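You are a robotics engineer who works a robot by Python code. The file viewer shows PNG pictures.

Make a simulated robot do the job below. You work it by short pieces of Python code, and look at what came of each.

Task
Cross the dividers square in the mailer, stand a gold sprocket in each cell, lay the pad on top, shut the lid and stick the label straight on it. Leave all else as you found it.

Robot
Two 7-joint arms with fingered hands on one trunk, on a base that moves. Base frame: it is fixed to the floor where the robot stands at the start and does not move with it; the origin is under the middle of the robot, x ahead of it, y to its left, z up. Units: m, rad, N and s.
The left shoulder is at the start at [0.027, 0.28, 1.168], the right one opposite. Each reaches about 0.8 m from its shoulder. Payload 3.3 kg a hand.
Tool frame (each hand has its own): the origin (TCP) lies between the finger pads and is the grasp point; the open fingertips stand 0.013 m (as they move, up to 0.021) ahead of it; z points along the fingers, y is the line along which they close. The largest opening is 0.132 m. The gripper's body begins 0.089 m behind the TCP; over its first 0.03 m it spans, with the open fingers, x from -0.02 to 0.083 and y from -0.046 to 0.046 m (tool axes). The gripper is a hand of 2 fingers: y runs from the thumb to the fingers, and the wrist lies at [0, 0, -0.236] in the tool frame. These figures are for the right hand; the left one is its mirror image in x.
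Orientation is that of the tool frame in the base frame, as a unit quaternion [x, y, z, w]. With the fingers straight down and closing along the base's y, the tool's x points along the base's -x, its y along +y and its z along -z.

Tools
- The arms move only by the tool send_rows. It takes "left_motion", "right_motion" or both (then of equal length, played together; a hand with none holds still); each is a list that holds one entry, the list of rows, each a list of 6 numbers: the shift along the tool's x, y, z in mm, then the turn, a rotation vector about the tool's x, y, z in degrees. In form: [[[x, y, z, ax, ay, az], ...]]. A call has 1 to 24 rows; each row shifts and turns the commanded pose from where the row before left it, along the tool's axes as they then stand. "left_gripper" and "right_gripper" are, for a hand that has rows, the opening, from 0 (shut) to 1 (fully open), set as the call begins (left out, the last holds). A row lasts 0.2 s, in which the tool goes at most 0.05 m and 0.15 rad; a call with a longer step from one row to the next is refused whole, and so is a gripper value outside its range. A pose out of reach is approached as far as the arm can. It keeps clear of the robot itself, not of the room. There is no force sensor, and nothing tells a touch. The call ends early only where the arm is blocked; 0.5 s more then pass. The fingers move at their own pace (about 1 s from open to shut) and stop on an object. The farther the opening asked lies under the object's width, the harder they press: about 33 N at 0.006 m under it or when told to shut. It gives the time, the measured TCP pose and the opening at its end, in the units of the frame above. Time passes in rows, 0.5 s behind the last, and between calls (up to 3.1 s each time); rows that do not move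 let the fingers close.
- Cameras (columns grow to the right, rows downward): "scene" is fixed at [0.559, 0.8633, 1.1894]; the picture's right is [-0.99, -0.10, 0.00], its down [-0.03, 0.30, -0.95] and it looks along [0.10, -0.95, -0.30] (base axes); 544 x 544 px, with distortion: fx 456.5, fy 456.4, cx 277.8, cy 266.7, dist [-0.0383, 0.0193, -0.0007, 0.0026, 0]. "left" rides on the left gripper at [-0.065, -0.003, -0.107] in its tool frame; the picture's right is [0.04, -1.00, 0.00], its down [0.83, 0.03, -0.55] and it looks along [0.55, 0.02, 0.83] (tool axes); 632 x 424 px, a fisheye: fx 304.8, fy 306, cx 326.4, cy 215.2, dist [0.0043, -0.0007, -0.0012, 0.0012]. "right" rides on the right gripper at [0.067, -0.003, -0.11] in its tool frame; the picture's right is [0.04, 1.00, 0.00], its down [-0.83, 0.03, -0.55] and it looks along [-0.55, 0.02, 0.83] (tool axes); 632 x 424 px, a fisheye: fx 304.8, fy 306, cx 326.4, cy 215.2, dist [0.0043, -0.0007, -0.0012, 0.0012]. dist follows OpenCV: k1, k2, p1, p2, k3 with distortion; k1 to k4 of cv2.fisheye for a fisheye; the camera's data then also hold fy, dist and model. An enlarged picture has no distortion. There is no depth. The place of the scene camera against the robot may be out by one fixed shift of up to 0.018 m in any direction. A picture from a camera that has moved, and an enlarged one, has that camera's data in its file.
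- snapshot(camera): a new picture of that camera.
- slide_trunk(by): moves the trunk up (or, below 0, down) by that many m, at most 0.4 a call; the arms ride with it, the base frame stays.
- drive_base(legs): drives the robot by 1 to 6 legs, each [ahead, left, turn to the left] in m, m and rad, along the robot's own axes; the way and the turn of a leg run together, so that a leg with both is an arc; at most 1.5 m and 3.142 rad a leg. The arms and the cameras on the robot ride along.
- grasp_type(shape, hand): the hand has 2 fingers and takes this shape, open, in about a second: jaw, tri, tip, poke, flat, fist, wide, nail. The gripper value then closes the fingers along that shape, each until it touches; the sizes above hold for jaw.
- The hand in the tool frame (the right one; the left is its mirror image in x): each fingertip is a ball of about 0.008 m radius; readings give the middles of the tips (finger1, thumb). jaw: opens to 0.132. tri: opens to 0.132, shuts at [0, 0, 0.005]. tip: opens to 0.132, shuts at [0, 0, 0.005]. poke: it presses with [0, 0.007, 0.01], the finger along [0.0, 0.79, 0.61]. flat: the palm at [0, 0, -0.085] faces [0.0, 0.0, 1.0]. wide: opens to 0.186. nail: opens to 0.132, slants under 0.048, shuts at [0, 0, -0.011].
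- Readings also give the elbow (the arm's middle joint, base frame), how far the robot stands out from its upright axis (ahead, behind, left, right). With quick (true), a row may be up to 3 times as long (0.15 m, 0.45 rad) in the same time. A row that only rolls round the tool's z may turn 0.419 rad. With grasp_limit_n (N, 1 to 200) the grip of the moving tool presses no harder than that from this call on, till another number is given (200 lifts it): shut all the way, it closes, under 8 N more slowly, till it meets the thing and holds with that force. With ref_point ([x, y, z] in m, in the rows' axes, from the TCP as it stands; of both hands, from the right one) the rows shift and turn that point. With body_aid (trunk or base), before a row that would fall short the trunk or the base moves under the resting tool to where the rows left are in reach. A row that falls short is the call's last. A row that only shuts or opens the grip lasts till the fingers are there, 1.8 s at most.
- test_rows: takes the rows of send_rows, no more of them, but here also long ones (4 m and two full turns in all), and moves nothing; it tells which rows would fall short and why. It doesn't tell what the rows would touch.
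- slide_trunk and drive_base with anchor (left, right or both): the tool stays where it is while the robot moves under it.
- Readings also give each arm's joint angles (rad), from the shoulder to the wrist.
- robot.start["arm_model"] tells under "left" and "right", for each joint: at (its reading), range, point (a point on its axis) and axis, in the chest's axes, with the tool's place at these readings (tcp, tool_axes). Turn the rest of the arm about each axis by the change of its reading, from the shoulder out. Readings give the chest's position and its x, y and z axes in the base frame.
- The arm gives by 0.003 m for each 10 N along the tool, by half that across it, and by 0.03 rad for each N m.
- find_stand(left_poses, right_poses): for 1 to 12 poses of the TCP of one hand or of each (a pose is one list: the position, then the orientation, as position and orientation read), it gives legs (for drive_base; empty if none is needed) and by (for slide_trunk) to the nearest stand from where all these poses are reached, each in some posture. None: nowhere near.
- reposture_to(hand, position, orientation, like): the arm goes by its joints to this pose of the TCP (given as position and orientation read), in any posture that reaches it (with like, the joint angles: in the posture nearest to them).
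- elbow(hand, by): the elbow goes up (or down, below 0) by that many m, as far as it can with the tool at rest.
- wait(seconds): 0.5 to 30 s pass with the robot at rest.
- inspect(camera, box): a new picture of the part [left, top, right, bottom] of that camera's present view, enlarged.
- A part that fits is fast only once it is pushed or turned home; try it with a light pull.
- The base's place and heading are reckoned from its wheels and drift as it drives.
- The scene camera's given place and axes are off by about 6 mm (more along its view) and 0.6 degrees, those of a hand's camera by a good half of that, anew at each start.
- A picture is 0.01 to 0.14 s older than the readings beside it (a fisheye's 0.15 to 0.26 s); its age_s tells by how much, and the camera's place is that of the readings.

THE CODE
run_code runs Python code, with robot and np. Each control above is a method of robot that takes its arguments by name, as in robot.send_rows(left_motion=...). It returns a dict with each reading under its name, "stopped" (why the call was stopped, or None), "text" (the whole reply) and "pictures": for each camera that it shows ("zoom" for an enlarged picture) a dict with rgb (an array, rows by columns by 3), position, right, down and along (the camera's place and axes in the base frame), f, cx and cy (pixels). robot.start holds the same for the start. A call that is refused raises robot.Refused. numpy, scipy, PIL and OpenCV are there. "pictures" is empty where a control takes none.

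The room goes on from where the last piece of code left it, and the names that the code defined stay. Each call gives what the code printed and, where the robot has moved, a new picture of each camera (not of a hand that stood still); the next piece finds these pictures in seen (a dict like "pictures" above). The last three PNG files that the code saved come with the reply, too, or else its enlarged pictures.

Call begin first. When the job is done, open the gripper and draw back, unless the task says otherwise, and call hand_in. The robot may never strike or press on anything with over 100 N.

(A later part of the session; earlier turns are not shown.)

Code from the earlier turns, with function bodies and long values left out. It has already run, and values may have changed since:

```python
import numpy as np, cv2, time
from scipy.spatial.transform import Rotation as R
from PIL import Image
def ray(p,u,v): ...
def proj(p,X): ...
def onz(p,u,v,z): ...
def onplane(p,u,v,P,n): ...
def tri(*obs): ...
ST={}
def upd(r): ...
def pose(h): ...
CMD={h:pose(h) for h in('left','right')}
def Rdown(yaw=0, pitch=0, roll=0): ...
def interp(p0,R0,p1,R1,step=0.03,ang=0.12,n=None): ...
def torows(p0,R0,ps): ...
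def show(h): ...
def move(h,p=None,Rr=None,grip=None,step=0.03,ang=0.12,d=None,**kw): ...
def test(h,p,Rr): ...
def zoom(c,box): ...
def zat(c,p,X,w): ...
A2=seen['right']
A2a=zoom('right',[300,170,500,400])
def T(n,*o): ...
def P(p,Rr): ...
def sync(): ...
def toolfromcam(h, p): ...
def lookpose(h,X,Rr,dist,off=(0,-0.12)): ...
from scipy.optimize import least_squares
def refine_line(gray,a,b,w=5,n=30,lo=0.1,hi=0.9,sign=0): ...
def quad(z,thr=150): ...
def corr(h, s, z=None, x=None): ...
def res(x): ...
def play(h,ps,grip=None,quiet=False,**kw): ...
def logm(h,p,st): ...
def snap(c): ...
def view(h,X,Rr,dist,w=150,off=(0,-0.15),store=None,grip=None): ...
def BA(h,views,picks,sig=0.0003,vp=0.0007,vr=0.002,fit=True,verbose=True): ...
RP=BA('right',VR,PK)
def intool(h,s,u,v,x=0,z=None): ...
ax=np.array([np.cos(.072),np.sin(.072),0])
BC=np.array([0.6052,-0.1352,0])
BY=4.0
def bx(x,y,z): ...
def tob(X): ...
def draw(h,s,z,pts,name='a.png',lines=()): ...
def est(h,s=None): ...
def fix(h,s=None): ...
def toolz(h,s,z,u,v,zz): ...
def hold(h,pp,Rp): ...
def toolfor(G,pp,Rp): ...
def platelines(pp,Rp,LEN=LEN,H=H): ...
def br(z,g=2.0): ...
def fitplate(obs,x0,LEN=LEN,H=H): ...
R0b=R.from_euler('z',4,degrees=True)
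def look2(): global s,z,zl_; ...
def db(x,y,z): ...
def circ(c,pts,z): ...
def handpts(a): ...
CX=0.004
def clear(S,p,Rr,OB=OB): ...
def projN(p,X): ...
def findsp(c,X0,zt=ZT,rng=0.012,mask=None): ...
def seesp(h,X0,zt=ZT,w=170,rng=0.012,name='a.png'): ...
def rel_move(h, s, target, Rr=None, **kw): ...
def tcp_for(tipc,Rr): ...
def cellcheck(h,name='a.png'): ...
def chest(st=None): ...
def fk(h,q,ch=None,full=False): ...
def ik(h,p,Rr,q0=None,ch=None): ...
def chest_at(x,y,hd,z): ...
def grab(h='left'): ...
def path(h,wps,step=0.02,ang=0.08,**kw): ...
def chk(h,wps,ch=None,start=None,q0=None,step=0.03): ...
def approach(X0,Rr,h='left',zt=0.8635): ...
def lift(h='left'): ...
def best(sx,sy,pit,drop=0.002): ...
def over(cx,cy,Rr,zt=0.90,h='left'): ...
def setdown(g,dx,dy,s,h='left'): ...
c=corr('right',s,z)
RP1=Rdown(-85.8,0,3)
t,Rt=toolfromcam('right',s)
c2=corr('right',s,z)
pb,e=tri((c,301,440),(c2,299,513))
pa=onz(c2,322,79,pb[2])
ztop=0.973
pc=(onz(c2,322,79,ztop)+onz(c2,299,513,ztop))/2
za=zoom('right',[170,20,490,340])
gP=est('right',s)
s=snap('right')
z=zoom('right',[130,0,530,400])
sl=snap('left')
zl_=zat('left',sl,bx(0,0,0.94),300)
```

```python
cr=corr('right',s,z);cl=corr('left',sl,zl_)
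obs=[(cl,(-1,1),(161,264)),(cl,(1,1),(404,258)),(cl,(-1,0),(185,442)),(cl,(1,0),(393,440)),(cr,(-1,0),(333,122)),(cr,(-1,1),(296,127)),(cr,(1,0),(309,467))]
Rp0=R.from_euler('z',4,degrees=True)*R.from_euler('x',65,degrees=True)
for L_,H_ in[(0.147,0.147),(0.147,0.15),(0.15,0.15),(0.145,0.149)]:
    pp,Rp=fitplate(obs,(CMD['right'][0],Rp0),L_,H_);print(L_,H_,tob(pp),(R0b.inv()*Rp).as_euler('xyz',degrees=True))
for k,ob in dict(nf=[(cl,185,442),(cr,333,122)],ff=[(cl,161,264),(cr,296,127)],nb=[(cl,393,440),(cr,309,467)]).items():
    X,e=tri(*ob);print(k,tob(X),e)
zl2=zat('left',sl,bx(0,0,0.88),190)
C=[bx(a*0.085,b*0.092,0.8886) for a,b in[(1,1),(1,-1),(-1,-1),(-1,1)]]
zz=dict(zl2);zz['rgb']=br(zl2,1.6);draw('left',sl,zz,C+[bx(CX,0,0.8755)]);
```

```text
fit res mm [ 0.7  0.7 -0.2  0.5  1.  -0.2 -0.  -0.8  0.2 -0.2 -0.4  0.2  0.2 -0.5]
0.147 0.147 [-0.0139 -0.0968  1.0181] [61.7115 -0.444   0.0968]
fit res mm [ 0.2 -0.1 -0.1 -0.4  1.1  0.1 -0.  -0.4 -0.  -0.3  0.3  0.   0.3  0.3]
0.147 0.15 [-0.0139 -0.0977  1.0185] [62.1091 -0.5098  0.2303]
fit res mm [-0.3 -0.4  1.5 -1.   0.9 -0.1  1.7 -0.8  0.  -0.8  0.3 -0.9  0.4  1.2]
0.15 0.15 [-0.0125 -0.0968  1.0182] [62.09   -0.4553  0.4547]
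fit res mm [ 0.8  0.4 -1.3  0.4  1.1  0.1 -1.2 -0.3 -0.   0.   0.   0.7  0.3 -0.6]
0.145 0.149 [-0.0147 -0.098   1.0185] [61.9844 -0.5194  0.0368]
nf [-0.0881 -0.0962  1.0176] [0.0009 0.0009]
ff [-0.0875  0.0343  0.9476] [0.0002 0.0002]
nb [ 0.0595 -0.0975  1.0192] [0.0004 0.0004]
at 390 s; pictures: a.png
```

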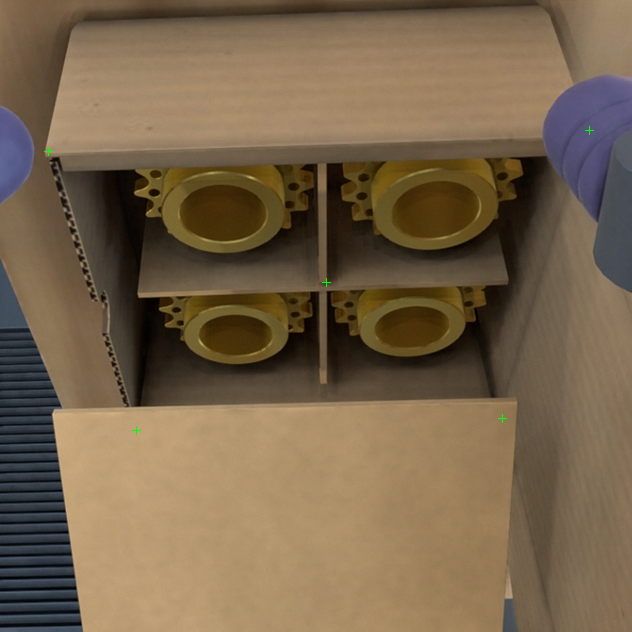

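```python
BC=BC+db(-0.0012,-0.002,0)
PL,PH=0.147,0.150
pp,Rp=fitplate(obs,(CMD['right'][0],Rp0),PL,PH);GP=hold('right',pp,Rp);print(GP[0],GP[1].as_euler('xyz',degrees=True))
def padpose(tilt,zf,yf=0.075,x=0.003):
    Rp=R0b*R.from_euler('x',90-tilt,degrees=True)
    return toolfor(GP,bx(x,yf,zf)+Rp.apply([0,0,PH]),Rp)
for tilt in(18,20,22,24):
    p,Rr=padpose(tilt,0.8773);Rl=R.from_euler('z',-BY,degrees=True)*Rr
    print(tilt,tob(p),[{k:round(float(v)*1000,1) for k,v in clear(handpts(a),tob(p),Rl).items() if v<0.02} for a in(0.007,0.013)])
TI=21
path('right',[padpose(TI,0.93),padpose(TI,0.895)],step=0.012,ang=0.04)
upd(robot.wait(seconds=0.5));s=snap('right');z=zoom('right',[130,0,530,400]);fix('right',s)
zl_=zat('left',sl,bx(0,0,0.9),230)
p_,R_=CMD['right'];cs=platelines(p_+R_.apply(GP[0]),R_*GP[1],PL,PH)
C=[bx(a*0.082,b*0.0835,0.8886) for a,b in[(1,1),(1,-1),(-1,-1),(-1,1)]]
zl_['rgb']=br(zl_,1.5);z['rgb']=br(z,1.5)
Image.fromarray(np.hstack([draw('right',s,z,cs+C,None),draw('left',sl,zl_,cs+C,None)])).save('a.png')
```

```text
fit res mm [ 0.2 -0.1 -0.1 -0.4  1.1  0.1 -0.  -0.4 -0.  -0.3  0.3  0.   0.3  0.3]
[ 0.001   0.0029 -0.0107] [174.2409  -0.0811 179.819 ]
18 [ 0.004  -0.0578  0.9185] [{'R': 1.7}, {'R': -2.1, 'd1': 15.8}]
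20 [ 0.004  -0.0563  0.9231] [{'R': 7.0}, {'R': 2.7}]
22 [ 0.004  -0.0546  0.9277] [{'R': 12.6}, {'R': 8.0}]
24 [ 0.004  -0.0528  0.9322] [{'R': 18.0}, {'R': 13.7}]
right p [ 0.6133 -0.1908  0.942 ] err mm [ 1.3  1.5 -1.1] rot err [-0.05 -0.08  0.37] open 0.0001 t 391.9
fix right [ 1.5  0.6 -1.4] [-0.05 -0.13  0.27]
at 392 s; pictures: scene, right, a.png
```

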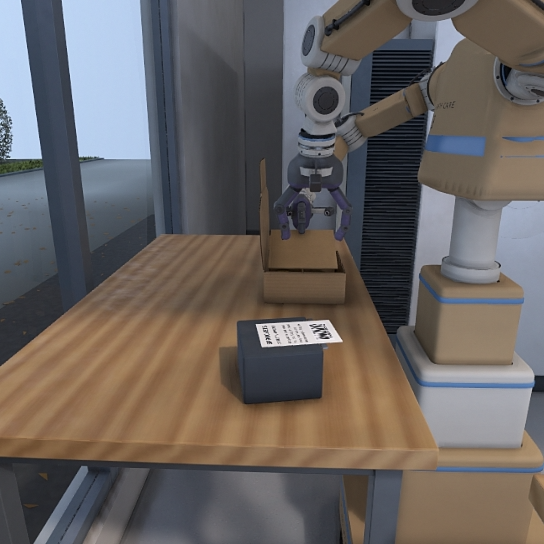

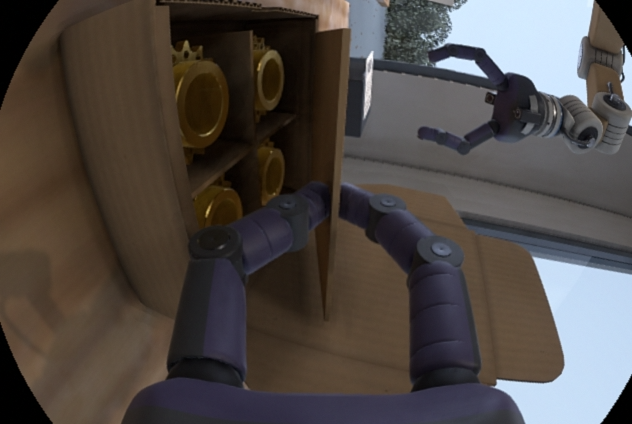

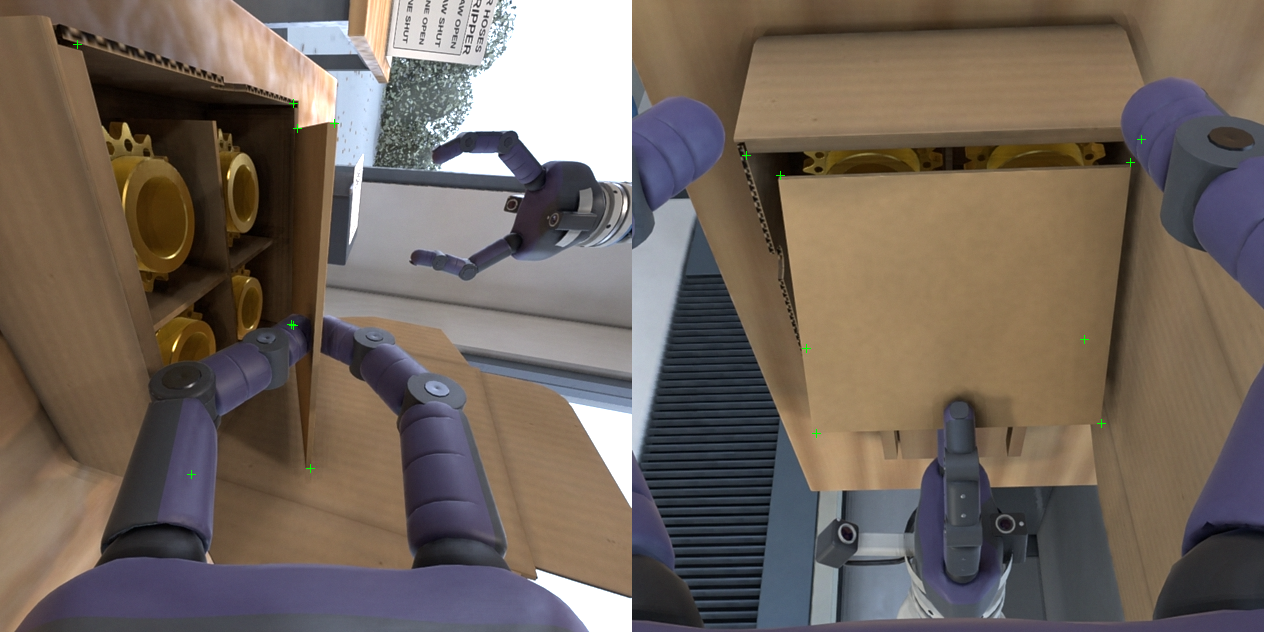

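```python
path('right',[padpose(20.5,0.8768,0.074)],step=0.005)
RL=Rdown(94,-12)
path('left',[(bx(0.004,0.09,0.96),RL)],grip=0.0,step=0.025)
def tipdown(X,Rr): return np.array(X)-Rr.apply([0,0,0.0047])
path('left',[(tipdown(bx(0.003,0.063,0.905),RL),RL)],step=0.012)
upd(robot.wait(seconds=0.5));sl=snap('left');fix('left',sl);zl_=zoom('left',[150,30,500,380]);print(ST['left_fingertips'],ST['left_opening'])
s=snap('right');z=zoom('right',[230,40,430,240])
p_,R_=est('right',s);cs=platelines(p_+R_.apply(GP[0]),R_*GP[1],PL,PH);print([tob(c) for c in cs],tob(CMD['left'][0]))
zl_['rgb']=br(zl_,1.5);z['rgb']=br(z,1.5)
Image.fromarray(np.hstack([draw('right',s,z,cs+C,None),draw('left',sl,zl_,cs+C,None)])).save('a.png')
```

```text
right p [ 0.6114 -0.1939  0.9243] err mm [-0.7 -0.2  0.5] rot err [-0.02  0.24 -0.26] open 0.0001 t 393.6
left p [ 0.6014 -0.0445  0.9583] err mm [-0.5  2.7 -1.7] rot err [ 0.15 -0.22  0.1 ] open 0.0212 t 395.8
left p [ 0.6036 -0.0725  0.908 ] err mm [ 0.9  0.7 -1.6] rot err [-0.01 -0.22  0.09] open 0.0 t 397.3
fix left [ 0.3  0.5 -1.6] [ 0.08 -0.23  0.13]
[[-0.0005, 0.0073, 0.0046], [0.0001, -0.0025, 0.0032]] 0.0
[array([-0.0716, -0.0691,  0.9295]), array([ 0.0754, -0.0683,  0.93  ]), array([0.0748, 0.0723, 0.8777]), array([-0.0722,  0.0715,  0.8772])] [0.0033 0.0645 0.908 ]
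at 398 s; pictures: scene, right, left, a.png
```

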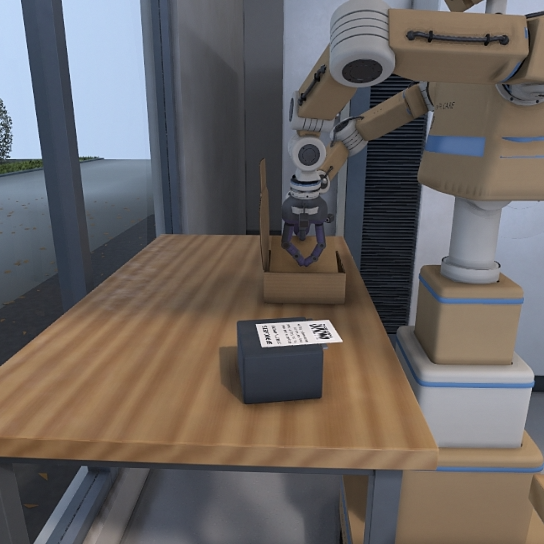

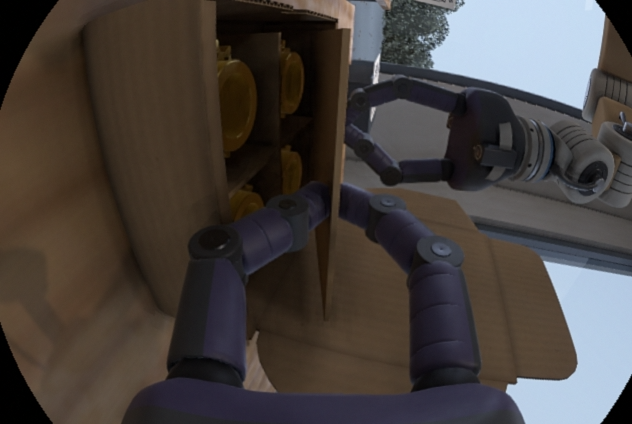

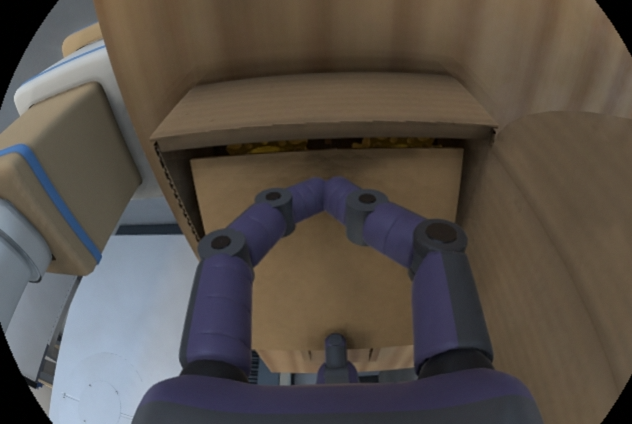

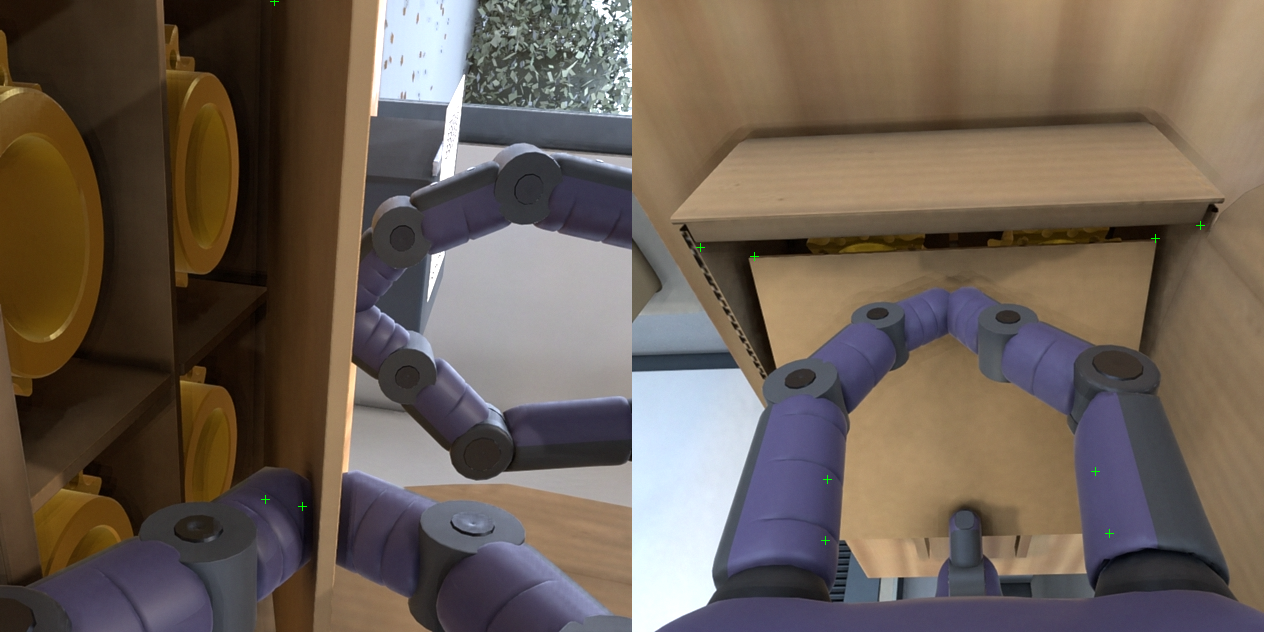

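```python
move('right',d=db(0.001,0.004,0),step=0.002)
move('left',tipdown(bx(0.003,0.0655,0.8892),RL),step=0.004)
upd(robot.wait(seconds=0.5));sl=snap('left');z0=zoom('left',[150,30,500,380]);print(tob(est('left',sl)[0]),ST['left_fingertips'])
play('right',[CMD['right']]*3,grip=0.075)
upd(robot.wait(seconds=0.5));z1=zoom('left',[150,30,500,380])
Image.fromarray(np.hstack([br(z0,1.5),br(z1,1.5)])).save('a.png')
```

```text
right p [ 0.6123 -0.1901  0.923 ] err mm [-0.5 -0.4 -0.8] rot err [-0.02  0.24 -0.26] open 0.0001 t 398.7
left p [ 0.6036 -0.0709  0.8981] err mm [ 1.1 -0.1  4.3] rot err [ 0.06  0.17 -0.03] open 0.0 t 399.8
[0.0034 0.0657 0.8977] [[0.0, 0.0058, 0.0033], [0.0001, -0.0025, 0.0032]]
right p [ 0.6107 -0.1911  0.9251] err mm [-2.1 -1.4  1.3] rot err [ 0.15  0.15 -0.32] open 0.0095 t 401.7
at 402 s; pictures: scene, right, left, a.png
```

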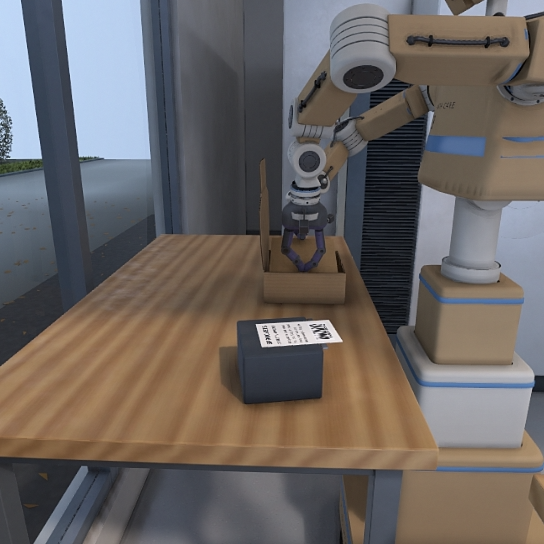

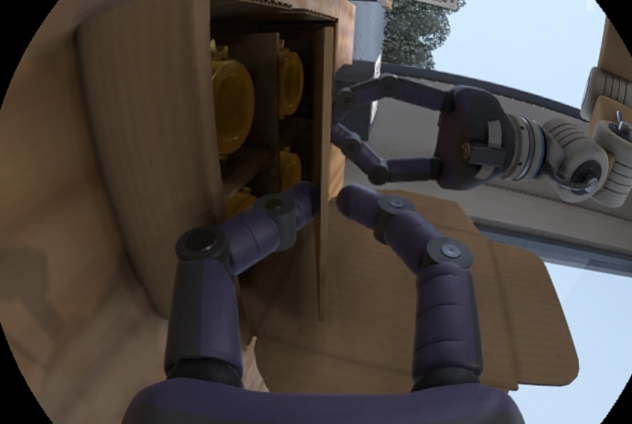

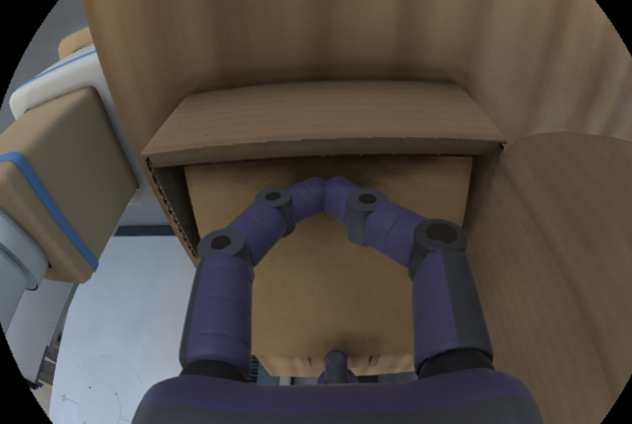

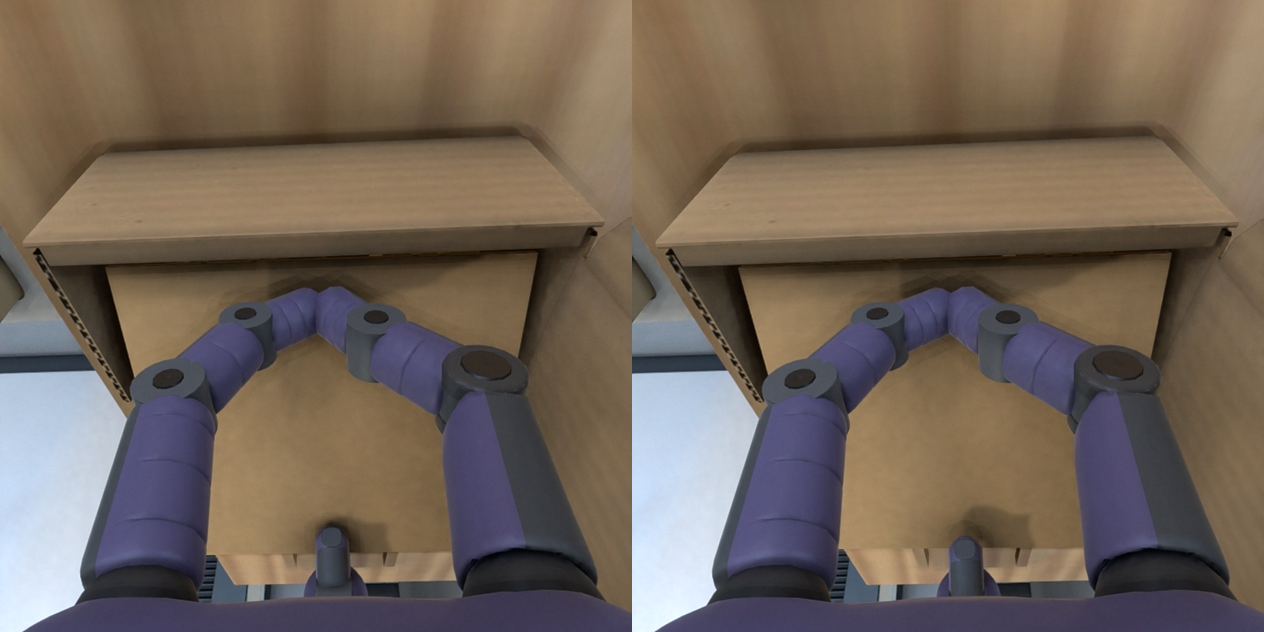

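```python
move('left',d=[0,0,0.0015])
move('right',d=db(0,-0.03,0.003),step=0.003)
upd(robot.wait(seconds=0.5));z1=zoom('left',[150,30,500,380])
move('right',d=db(0,-0.05,0.03),step=0.02)
move('left',d=[0,0,0.015],step=0.005)
path('left',[(bx(-0.015,0.02,1.0),Rdown(94,0))],grip=0.9)
upd(robot.wait(seconds=0.5));sl=snap('left');zl_=zat('left',sl,bx(0,0,0.88),280)
Image.fromarray(np.hstack([br(z1,1.5),br(zl_,1.5)])).save('a.png')
```

```text
left p [ 0.6036 -0.0708  0.8978] err mm [ 1.1 -0.   2.5] rot err [ 0.08  0.17 -0.19] open 0.0 t 402.7
right p [ 0.6145 -0.2201  0.9265] err mm [-0.4 -0.5 -0.3] rot err [-0.11  0.17 -0.17] open 0.009 t 405.9
right p [ 0.6176 -0.2713  0.9558] err mm [-0.8 -1.8 -1. ] rot err [-0.11  0.17 -0.17] open 0.009 t 407.5
left p [ 0.6037 -0.0687  0.9095] err mm [ 1.2  2.1 -0.8] rot err [-0.01 -0.07 -0.04] open 0.0 t 408.3
left p [ 0.5878 -0.1187  1.0028] err mm [ 0.  -0.3  2.8] rot err [-0.01  0.16  0.03] open 0.1178 t 410.0
at 410 s; pictures: scene, right, left, a.png
```

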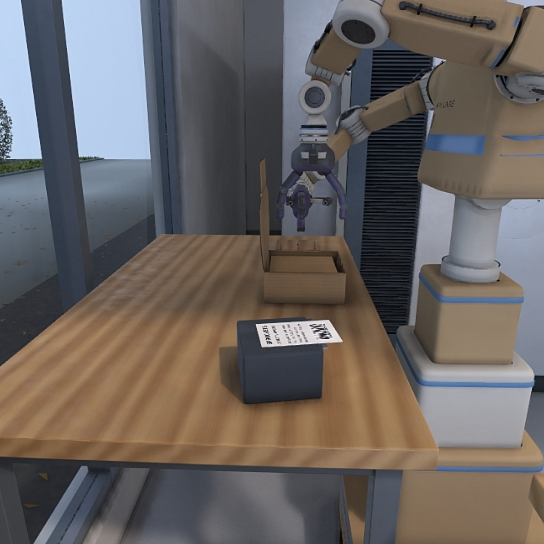

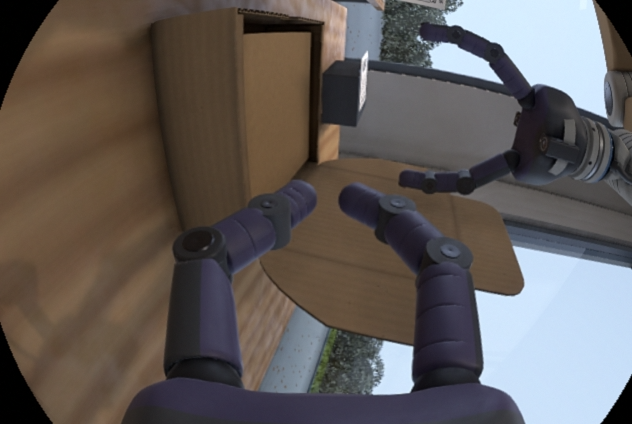

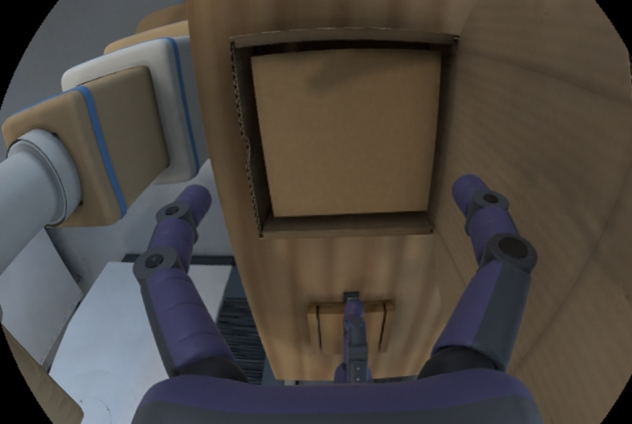

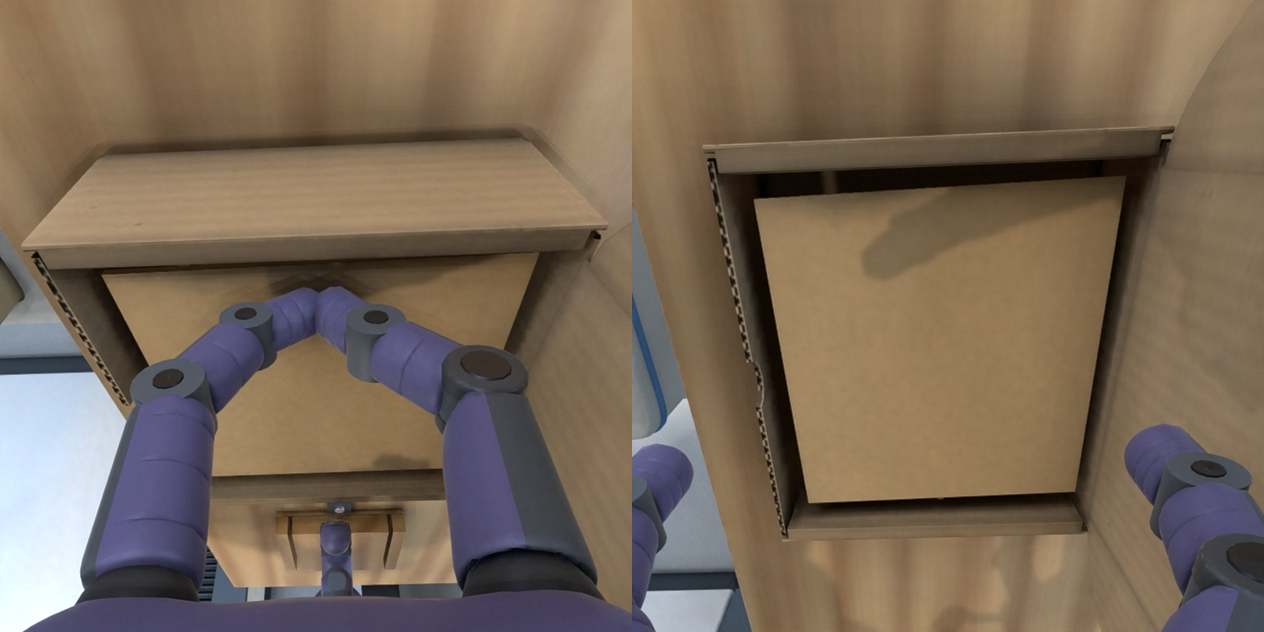

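```python
cl=corr('left',sl,zl_)
W={k:onz(cl,*uv,0.8886) for k,uv in dict(oFL=(71,146),oBL=(543,127),oFR=(149,541),oBR=(456,532),iFL=(87,172),iBL=(526,155)).items()}
cen=(W['oFR']+W['oFL']+W['oBR']+W['oBL'])/4;e=(W['oBL']-W['oFL']+W['oBR']-W['oFR']);print(cen-BC,np.degrees(np.arctan2(e[1],e[0])))
print({k:np.round(tob(W[k])-tob(cen),4)[:2] for k in W})
print([np.round(tob(onz(cl,*uv,0.879))-tob(cen),4)[:2] for uv in[(122,198),(494,176),(176,503),(444,492)]])
# lid geometry seen from the right hand
s=snap('right');zr2=zoom('right',[240,130,560,370]);Image.fromarray(br(zr2,1.5)).save('a.png')
```

```text
[ 0.0002 -0.      0.8886] 3.6409344478784464
{'oFL': array([-0.0853,  0.0933]), 'oBL': array([0.0872, 0.0917]), 'oFR': array([-0.0876, -0.0922]), 'oBR': array([ 0.0856, -0.0928]), 'iFL': array([-0.0813,  0.085 ]), 'iBL': array([0.0831, 0.0834])}
[array([-0.0721,  0.0755]), array([0.0761, 0.0768]), array([-0.0709, -0.0733]), array([ 0.0786, -0.072 ])]
at 410 s; pictures: a.png
```

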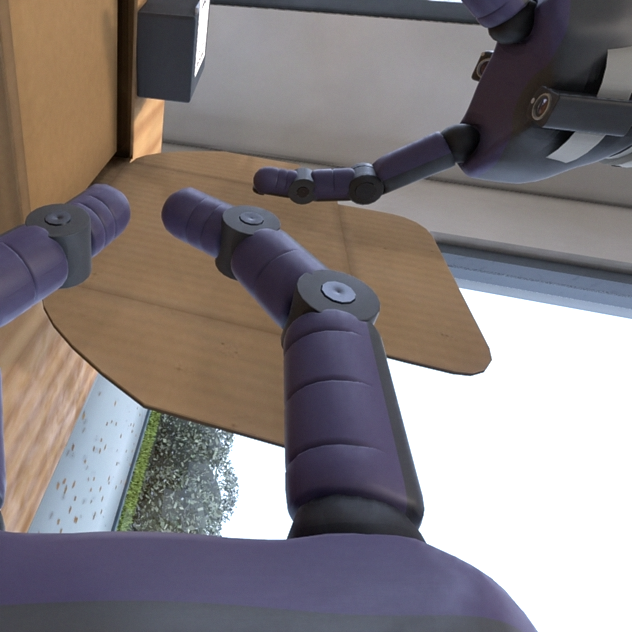

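```python
path('left',[(bx(-0.06,0.25,1.05),Rdown(110,0))],grip=0.5)
path('right',[(bx(-0.04,-0.2,1.0),Rdown(10,10,30)),(bx(-0.07,-0.12,1.03),Rdown(35,25))],grip=1.0,step=0.03,ang=0.12)
upd(robot.wait(seconds=0.5));s=snap('right');LZ=zat('right',s,bx(0.083,0,0.99),330);LS=s
Image.fromarray(br(LZ,1.5)).save('a.png')
cA=corr('right',A2,A2a)
for k,(u,v) in dict(hinge=(187,93),wing0=(170,93),wingA=(91,200),wingB=(86,316),wingC=(188,357),lidtop=(190,372),tuck0=(198,373),tuck1=(202,470),tuck2=(245,501)).items():
    print(k,tob(onplane(cA,u,v,bx(0.084,0,0),ax)))
```

```text
left p [0.525  0.1094 1.0526] err mm [-1.8  1.5  2.6] rot err [-0.   -0.   -0.36] open 0.0652 t 413.4
right p [ 0.541  -0.2614  1.0294] err mm [-1.7  0.5 -0.6] rot err [-0.12  0.01 -0.02] open 0.1311 t 417.2
hinge [ 0.0842 -0.074   0.8918]
wing0 [ 0.0842 -0.0847  0.8923]
wingA [ 0.0843 -0.1321  0.9629]
wingB [ 0.0843 -0.1325  1.0286]
wingC [ 0.0842 -0.076   1.0483]
lidtop [ 0.0842 -0.075   1.0559]
tuck0 [ 0.0842 -0.0707  1.0562]
tuck1 [ 0.0842 -0.0696  1.1028]
tuck2 [ 0.0841 -0.048   1.1162]
at 418 s; pictures: scene, right, left, a.png
```

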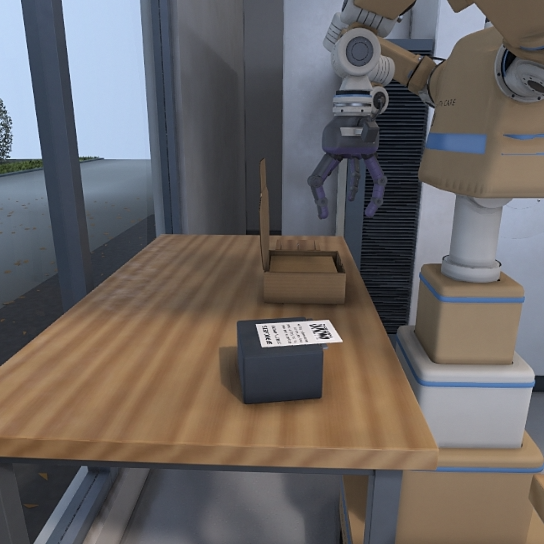

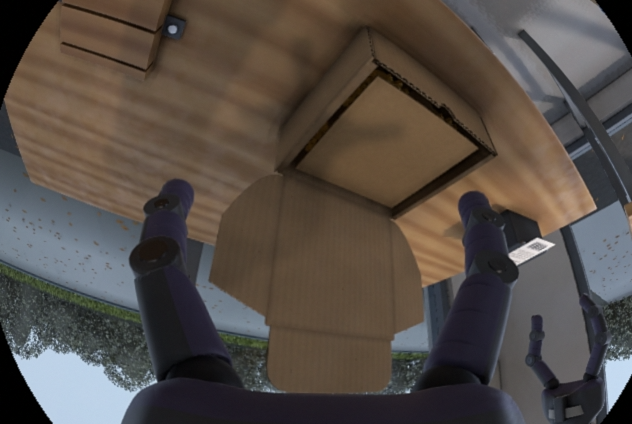

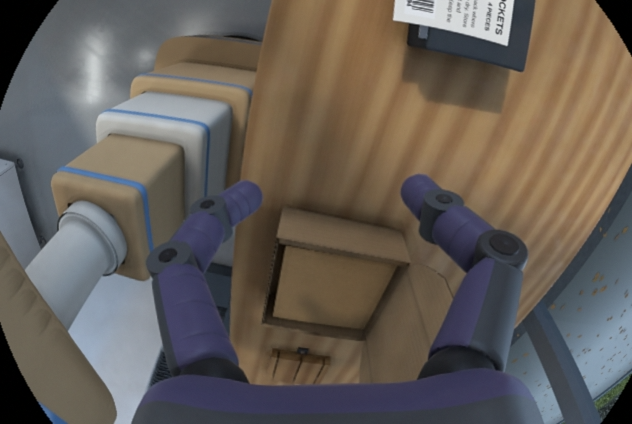

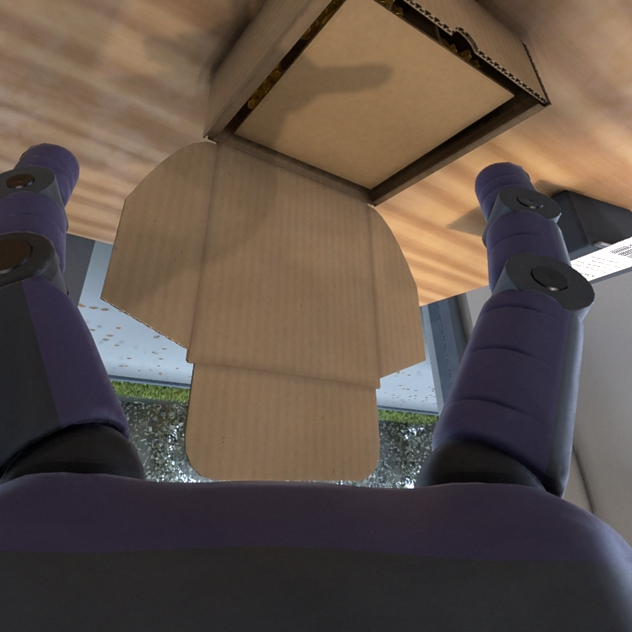

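```python
cL=corr('right',LS,LZ)
zs=zoom('scene',[200,145,360,305]);Image.fromarray(br(zs,1.4)).save('a.png')
for lean in(0,2,3):
  n=db(np.cos(np.radians(lean)),0,-np.sin(np.radians(lean)));print(lean)
  print({k:np.round(tob(onplane(cL,u,v,bx(0.083,0,0.89),n))[1:],4) for k,(u,v) in dict(hR=(217,143),hL=(369,206),wR0=(203,141),wRA=(125,199),wRB=(101,298),wRC=(188,349),topR=(187,361),topL=(380,387),tR=(193,364),wLB=(425,361),wLC=(381,378),wLA=(416,290)).items()})
```

```text
0
{'hR': array([-0.0798,  0.893 ]), 'hL': array([0.0822, 0.8951]), 'wR0': array([-0.0914,  0.8964]), 'wRA': array([-0.1372,  0.965 ]), 'wRB': array([-0.1371,  1.0299]), 'wRC': array([-0.082 ,  1.0499]), 'topR': array([-0.0816,  1.0566]), 'topL': array([0.0744, 1.0561]), 'tR': array([-0.0777,  1.0578]), 'wLB': array([0.1303, 1.0305]), 'wLC': array([0.0764, 1.0495]), 'wLA': array([0.1324, 0.9678])}
2
{'hR': array([-0.0797,  0.8929]), 'hL': array([0.0824, 0.8949]), 'wR0': array([-0.0913,  0.8962]), 'wRA': array([-0.1368,  0.9636]), 'wRB': array([-0.1362,  1.0284]), 'wRC': array([-0.0798,  1.0487]), 'topR': array([-0.0793,  1.0555]), 'topL': array([0.0803, 1.055 ]), 'tR': array([-0.0753,  1.0567]), 'wLB': array([0.1364, 1.0291]), 'wLC': array([0.082 , 1.0483]), 'wLA': array([0.1358, 0.9664])}
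3
{'hR': array([-0.0797,  0.8929]), 'hL': array([0.0825, 0.8949]), 'wR0': array([-0.0913,  0.8962]), 'wRA': array([-0.1365,  0.9629]), 'wRB': array([-0.1358,  1.0277]), 'wRC': array([-0.0787,  1.0481]), 'topR': array([-0.0782,  1.055 ]), 'topL': array([0.0832, 1.0544]), 'tR': array([-0.0741,  1.0562]), 'wLB': array([0.1393, 1.0284]), 'wLC': array([0.0849, 1.0477]), 'wLA': array([0.1374, 0.9657])}
at 418 s; pictures: a.png
```

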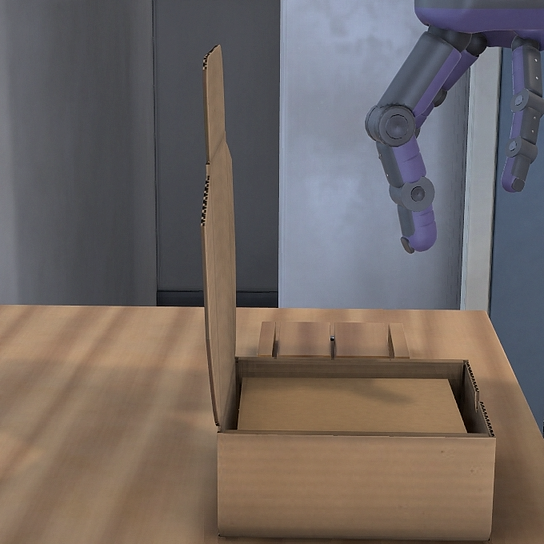

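```python
HX,HZ,YW,LL=0.0840,0.8915,0.0805,0.163
def lidpt(s,y,n,al):
    a=np.radians(al);return bx(HX-s*np.cos(a)-n*np.sin(a),y,HZ+s*np.sin(a)-n*np.cos(a))
def wingpt(sg,s,w,ph,al): 
    p=np.radians(ph);return lidpt(s,sg*(YW+w*np.cos(p)),w*np.sin(p),al)
def Rlid(al): return R0b*R.from_euler('y',al-90,degrees=True)*R0b.inv()
def winggrip(sg,ph,al,w=0.038,s=0.131,back=0.0):
    Rr=Rlid(al)*(Rdown(94-ph,25) if sg<0 else Rdown(94+ph,-25))
    return wingpt(sg,s,w,ph,al)-Rr.apply([0,0,0.0047+back]),Rr
AL=92
print(chk('right',[(bx(0.0,-0.2,1.08),Rdown(70,20)),winggrip(-1,0,AL,back=0.04),winggrip(-1,0,AL),winggrip(-1,45,AL),winggrip(-1,90,AL),winggrip(-1,120,AL)]))
path('right',[(bx(-0.02,-0.21,1.08),Rdown(70,20)),(bx(0.06,-0.19,1.09),Rdown(94,25)),winggrip(-1,0,AL,back=0.04)],grip=0.25,step=0.03,ang=0.12)
upd(robot.wait(seconds=0.5));s=snap('right');z=zoom('right',[150,30,500,380]);fix('right',s)
def lidlines(al,phL,phR,pht):
    Ls=[];o=[(0.004,0),(0.004,0.011),(0.03,0.035),(0.073,0.056),(0.137,0.056),(0.157,0)]
    for sg,ph in((1,phL),(-1,phR)):
        P_=[wingpt(sg,a,b,ph,al) for a,b in o];Ls+=[(P_[i-1],P_[i]) for i in range(len(P_))]
    t=np.radians(pht);P_=[lidpt(LL+d*np.cos(t),y,d*np.sin(t),al) for y,d in[(-0.0755,0),(-0.0755,0.045),(-0.055,0.06),(0.055,0.06),(0.0755,0.045),(0.0755,0)]]
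    return Ls+[(P_[i-1],P_[i]) for i in range(len(P_))]
z['rgb']=br(z,1.3);draw('right',s,z,[wingpt(-1,0.137,0.056,0,AL),wingpt(-1,0.073,0.056,0,AL),wingpt(-1,0.157,0,0,AL),lidpt(0,-0.08,0,AL)]);
```

```text
([(np.float64(0.0), 2.42, 2.05), (np.float64(0.0), 1.89, 1.32), (np.float64(0.0), 1.32, 1.31), (np.float64(0.0), 1.81, 1.81), (np.float64(0.0), 1.85, 1.74), (np.float64(0.0), 1.66, 1.3)], array([ 1.8933, -0.2764, -1.9366,  1.3045, -1.4302,  0.0638,  2.0633]))
right p [ 0.7031 -0.2676  1.0647] err mm [-0.4  0.5  1.8] rot err [-0.2   0.16 -0.05] open 0.0329 t 420.9
fix right [-0.5  0.4  1.1] [-0.18  0.09 -0.13]
at 421 s; pictures: scene, right, a.png
```

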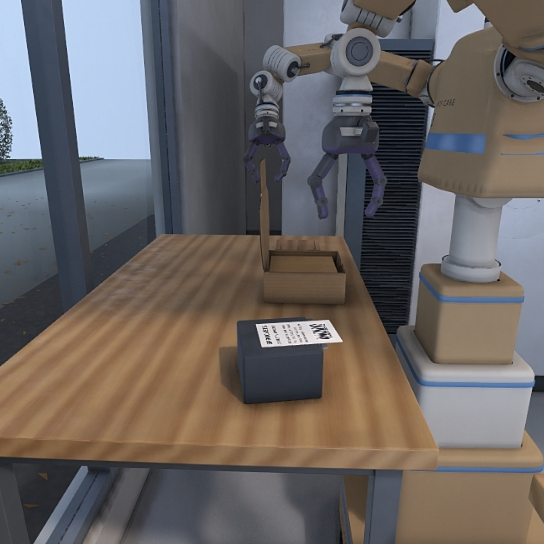

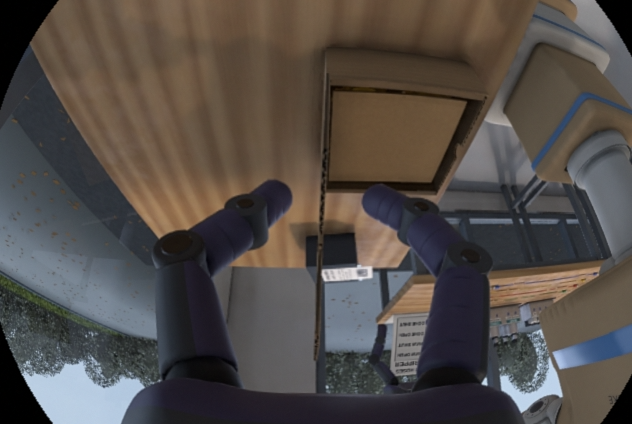

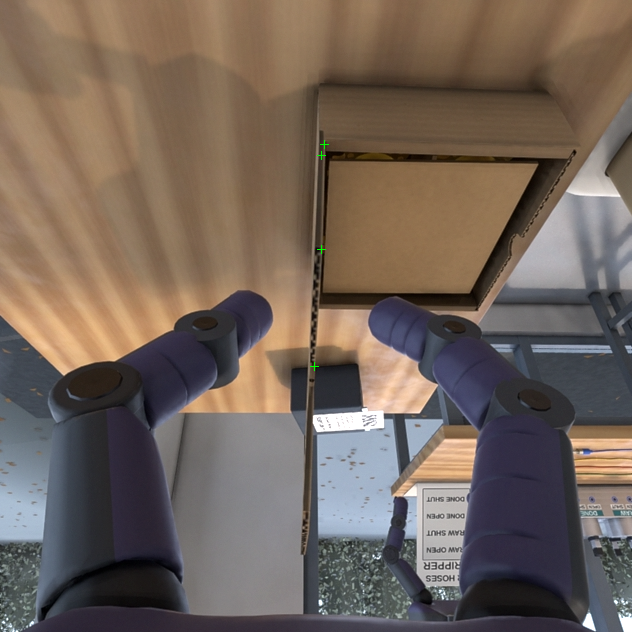

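```python
HX=0.0848
path('right',[winggrip(-1,0,AL)],step=0.01)
play('right',[CMD['right']]*5,grip=0.0,grasp_limit_n=12);print(ST['right_fingertips'])
z0=zoom('right',[150,30,500,380])
play('right',[winggrip(-1,p,AL) for p in np.arange(3,46,3)])
upd(robot.wait(seconds=0.5));s=snap('right');z=zoom('right',[150,30,500,380]);z['rgb']=br(z,1.3)
Image.fromarray(np.hstack([br(z0,1.3),draw('right',s,z,[],None,lidlines(AL,0,45,0))])).save('a.png')
```

```text
right p [ 0.7005 -0.2514  1.0253] err mm [-1.3 -0.2 -1.4] rot err [ 0.27 -0.07  0.17] open 0.0329 t 423.2
right p [ 0.7017 -0.2512  1.0249] err mm [-0.1  0.  -1.8] rot err [0.15 0.01 0.04] open 0.0008 t 425.7
[[-0.0009, 0.0078, 0.0053], [0.0001, -0.0056, 0.0041]]
right p [ 0.6729 -0.243   1.027 ] err mm [ 0.1 -1.5 -0.7] rot err [-0.04 -0.29  0.02] open 0.0002 t 429.0
at 430 s; pictures: scene, right, a.png
```

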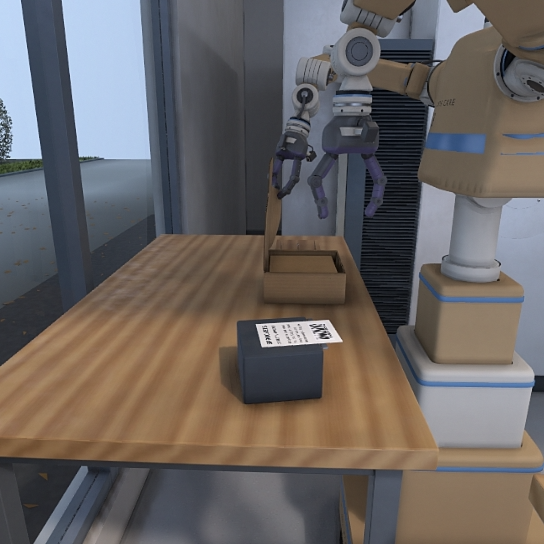

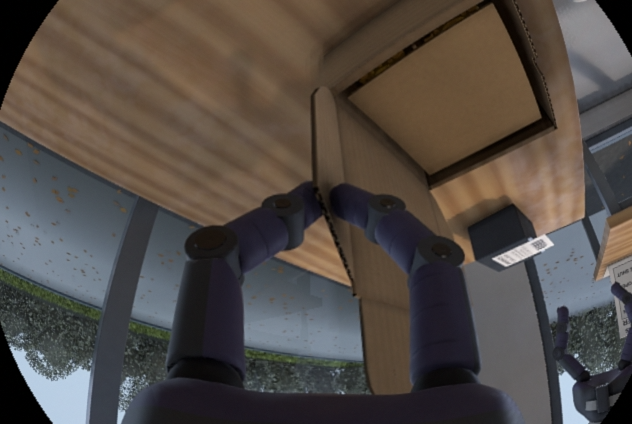

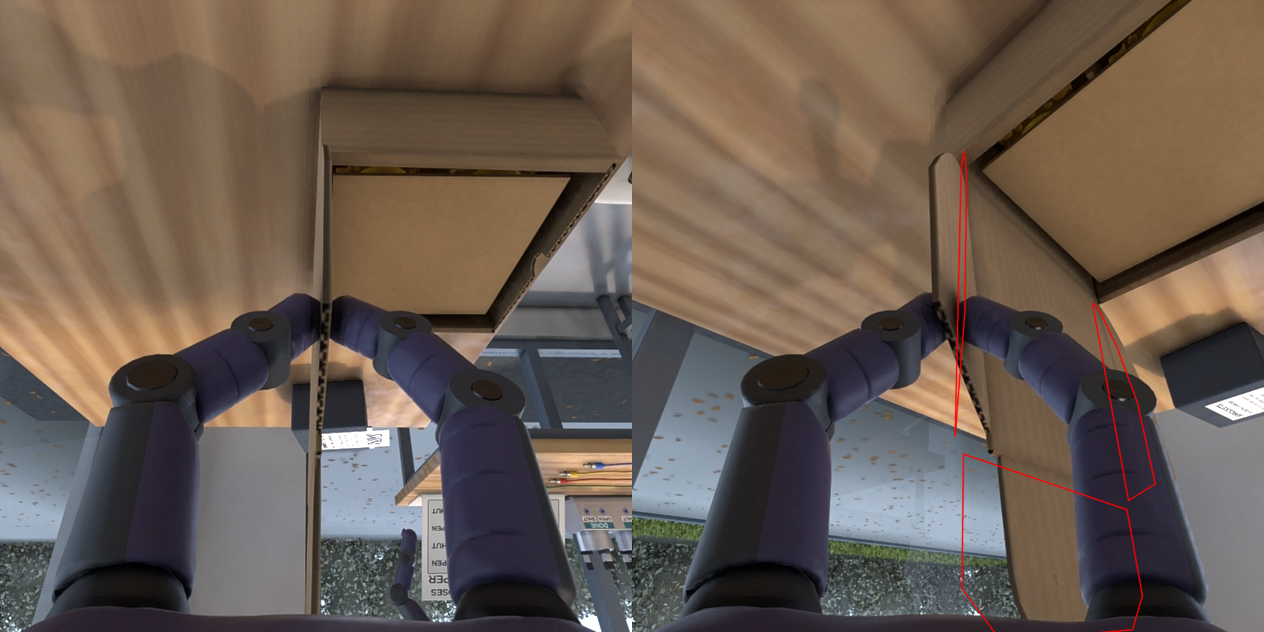

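```python
cr=corr('right',s,z)
def fitlid(obs,x0):
    # obs: (cam, func(x)->point, uv)
    o=least_squares(lambda x:np.concatenate([(proj(c,f(x))-uv)/c['f']*200 for c,f,uv in obs]),x0);print('res',np.round(o.fun,1));return o.x
x=fitlid([(cr,lambda x:wingpt(-1,0.137,0.056,x[1],x[0]),(303,300)),(cr,lambda x:wingpt(-1,0.157,0,x[1],x[0]),(355,440)),(cr,lambda x:wingpt(-1,0.073,0.056,x[1],x[0]),(300,166))],[88,30]);print(x)
tc=est('right',s);tc=tc[0]+tc[1].apply([0,0,0.0047])
print('tip w',np.linalg.norm((tob(tc)-tob(wingpt(-1,0.131,0,0,x[0])))[:2]))
zs=zoom('scene',[200,125,380,305]);sl=snap('left');zl_=zat('left',sl,bx(0.07,0,0.99),240)
zl_['rgb']=br(zl_,1.4)
Image.fromarray(np.hstack([cv2.resize(br(zs,1.4),(632,632)),draw('left',sl,zl_,[],None,lidlines(x[0],0,x[1],0))])).save('a.png')
```

```text
res [-1.  -3.1 -4.5 -5.7  0.2 -1.2]
[87.7597 27.7265]
tip w 0.03451315812850342
at 430 s; pictures: a.png
```

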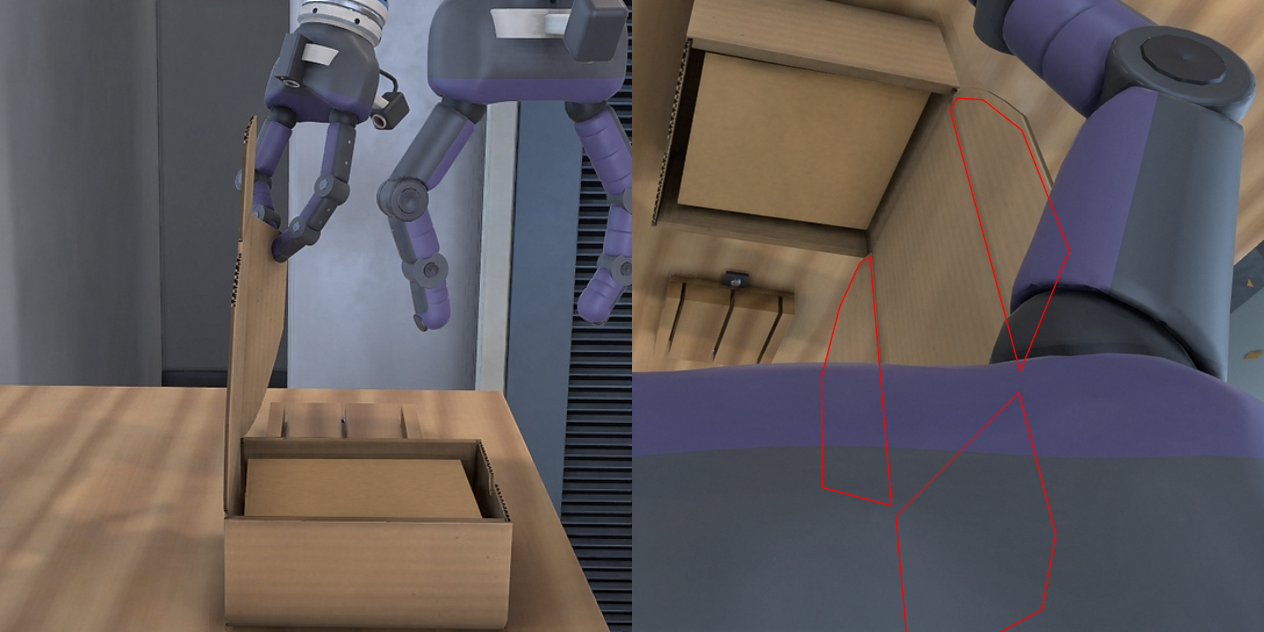

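```python
play('right',[winggrip(-1,p,AL,w=0.036) for p in np.arange(48,81,4)])
def lidlook(st,name='a.png',h='right',box=[150,30,500,380]):
    global s,z,zs
    upd(robot.wait(seconds=0.5));s=snap(h);z=zoom(h,box);z['rgb']=br(z,1.3);zs=zoom('scene',[200,125,380,305])
    Image.fromarray(np.hstack([draw(h,s,z,[],None,lidlines(*st)),cv2.resize(br(zs,1.4),(632,632))])).save(name)
lidlook((AL,0,80,0));print(ST['right_fingertips'])
```

```text
right p [ 0.6638 -0.2236  1.0262] err mm [ 1.6 -3.1 -1.8] rot err [-0.08 -0.27  0.46] open 0.0001 t 431.8
[[-0.0004, 0.0065, 0.0051], [-0.0009, -0.0065, 0.004]]
at 432 s; pictures: scene, right, a.png
```

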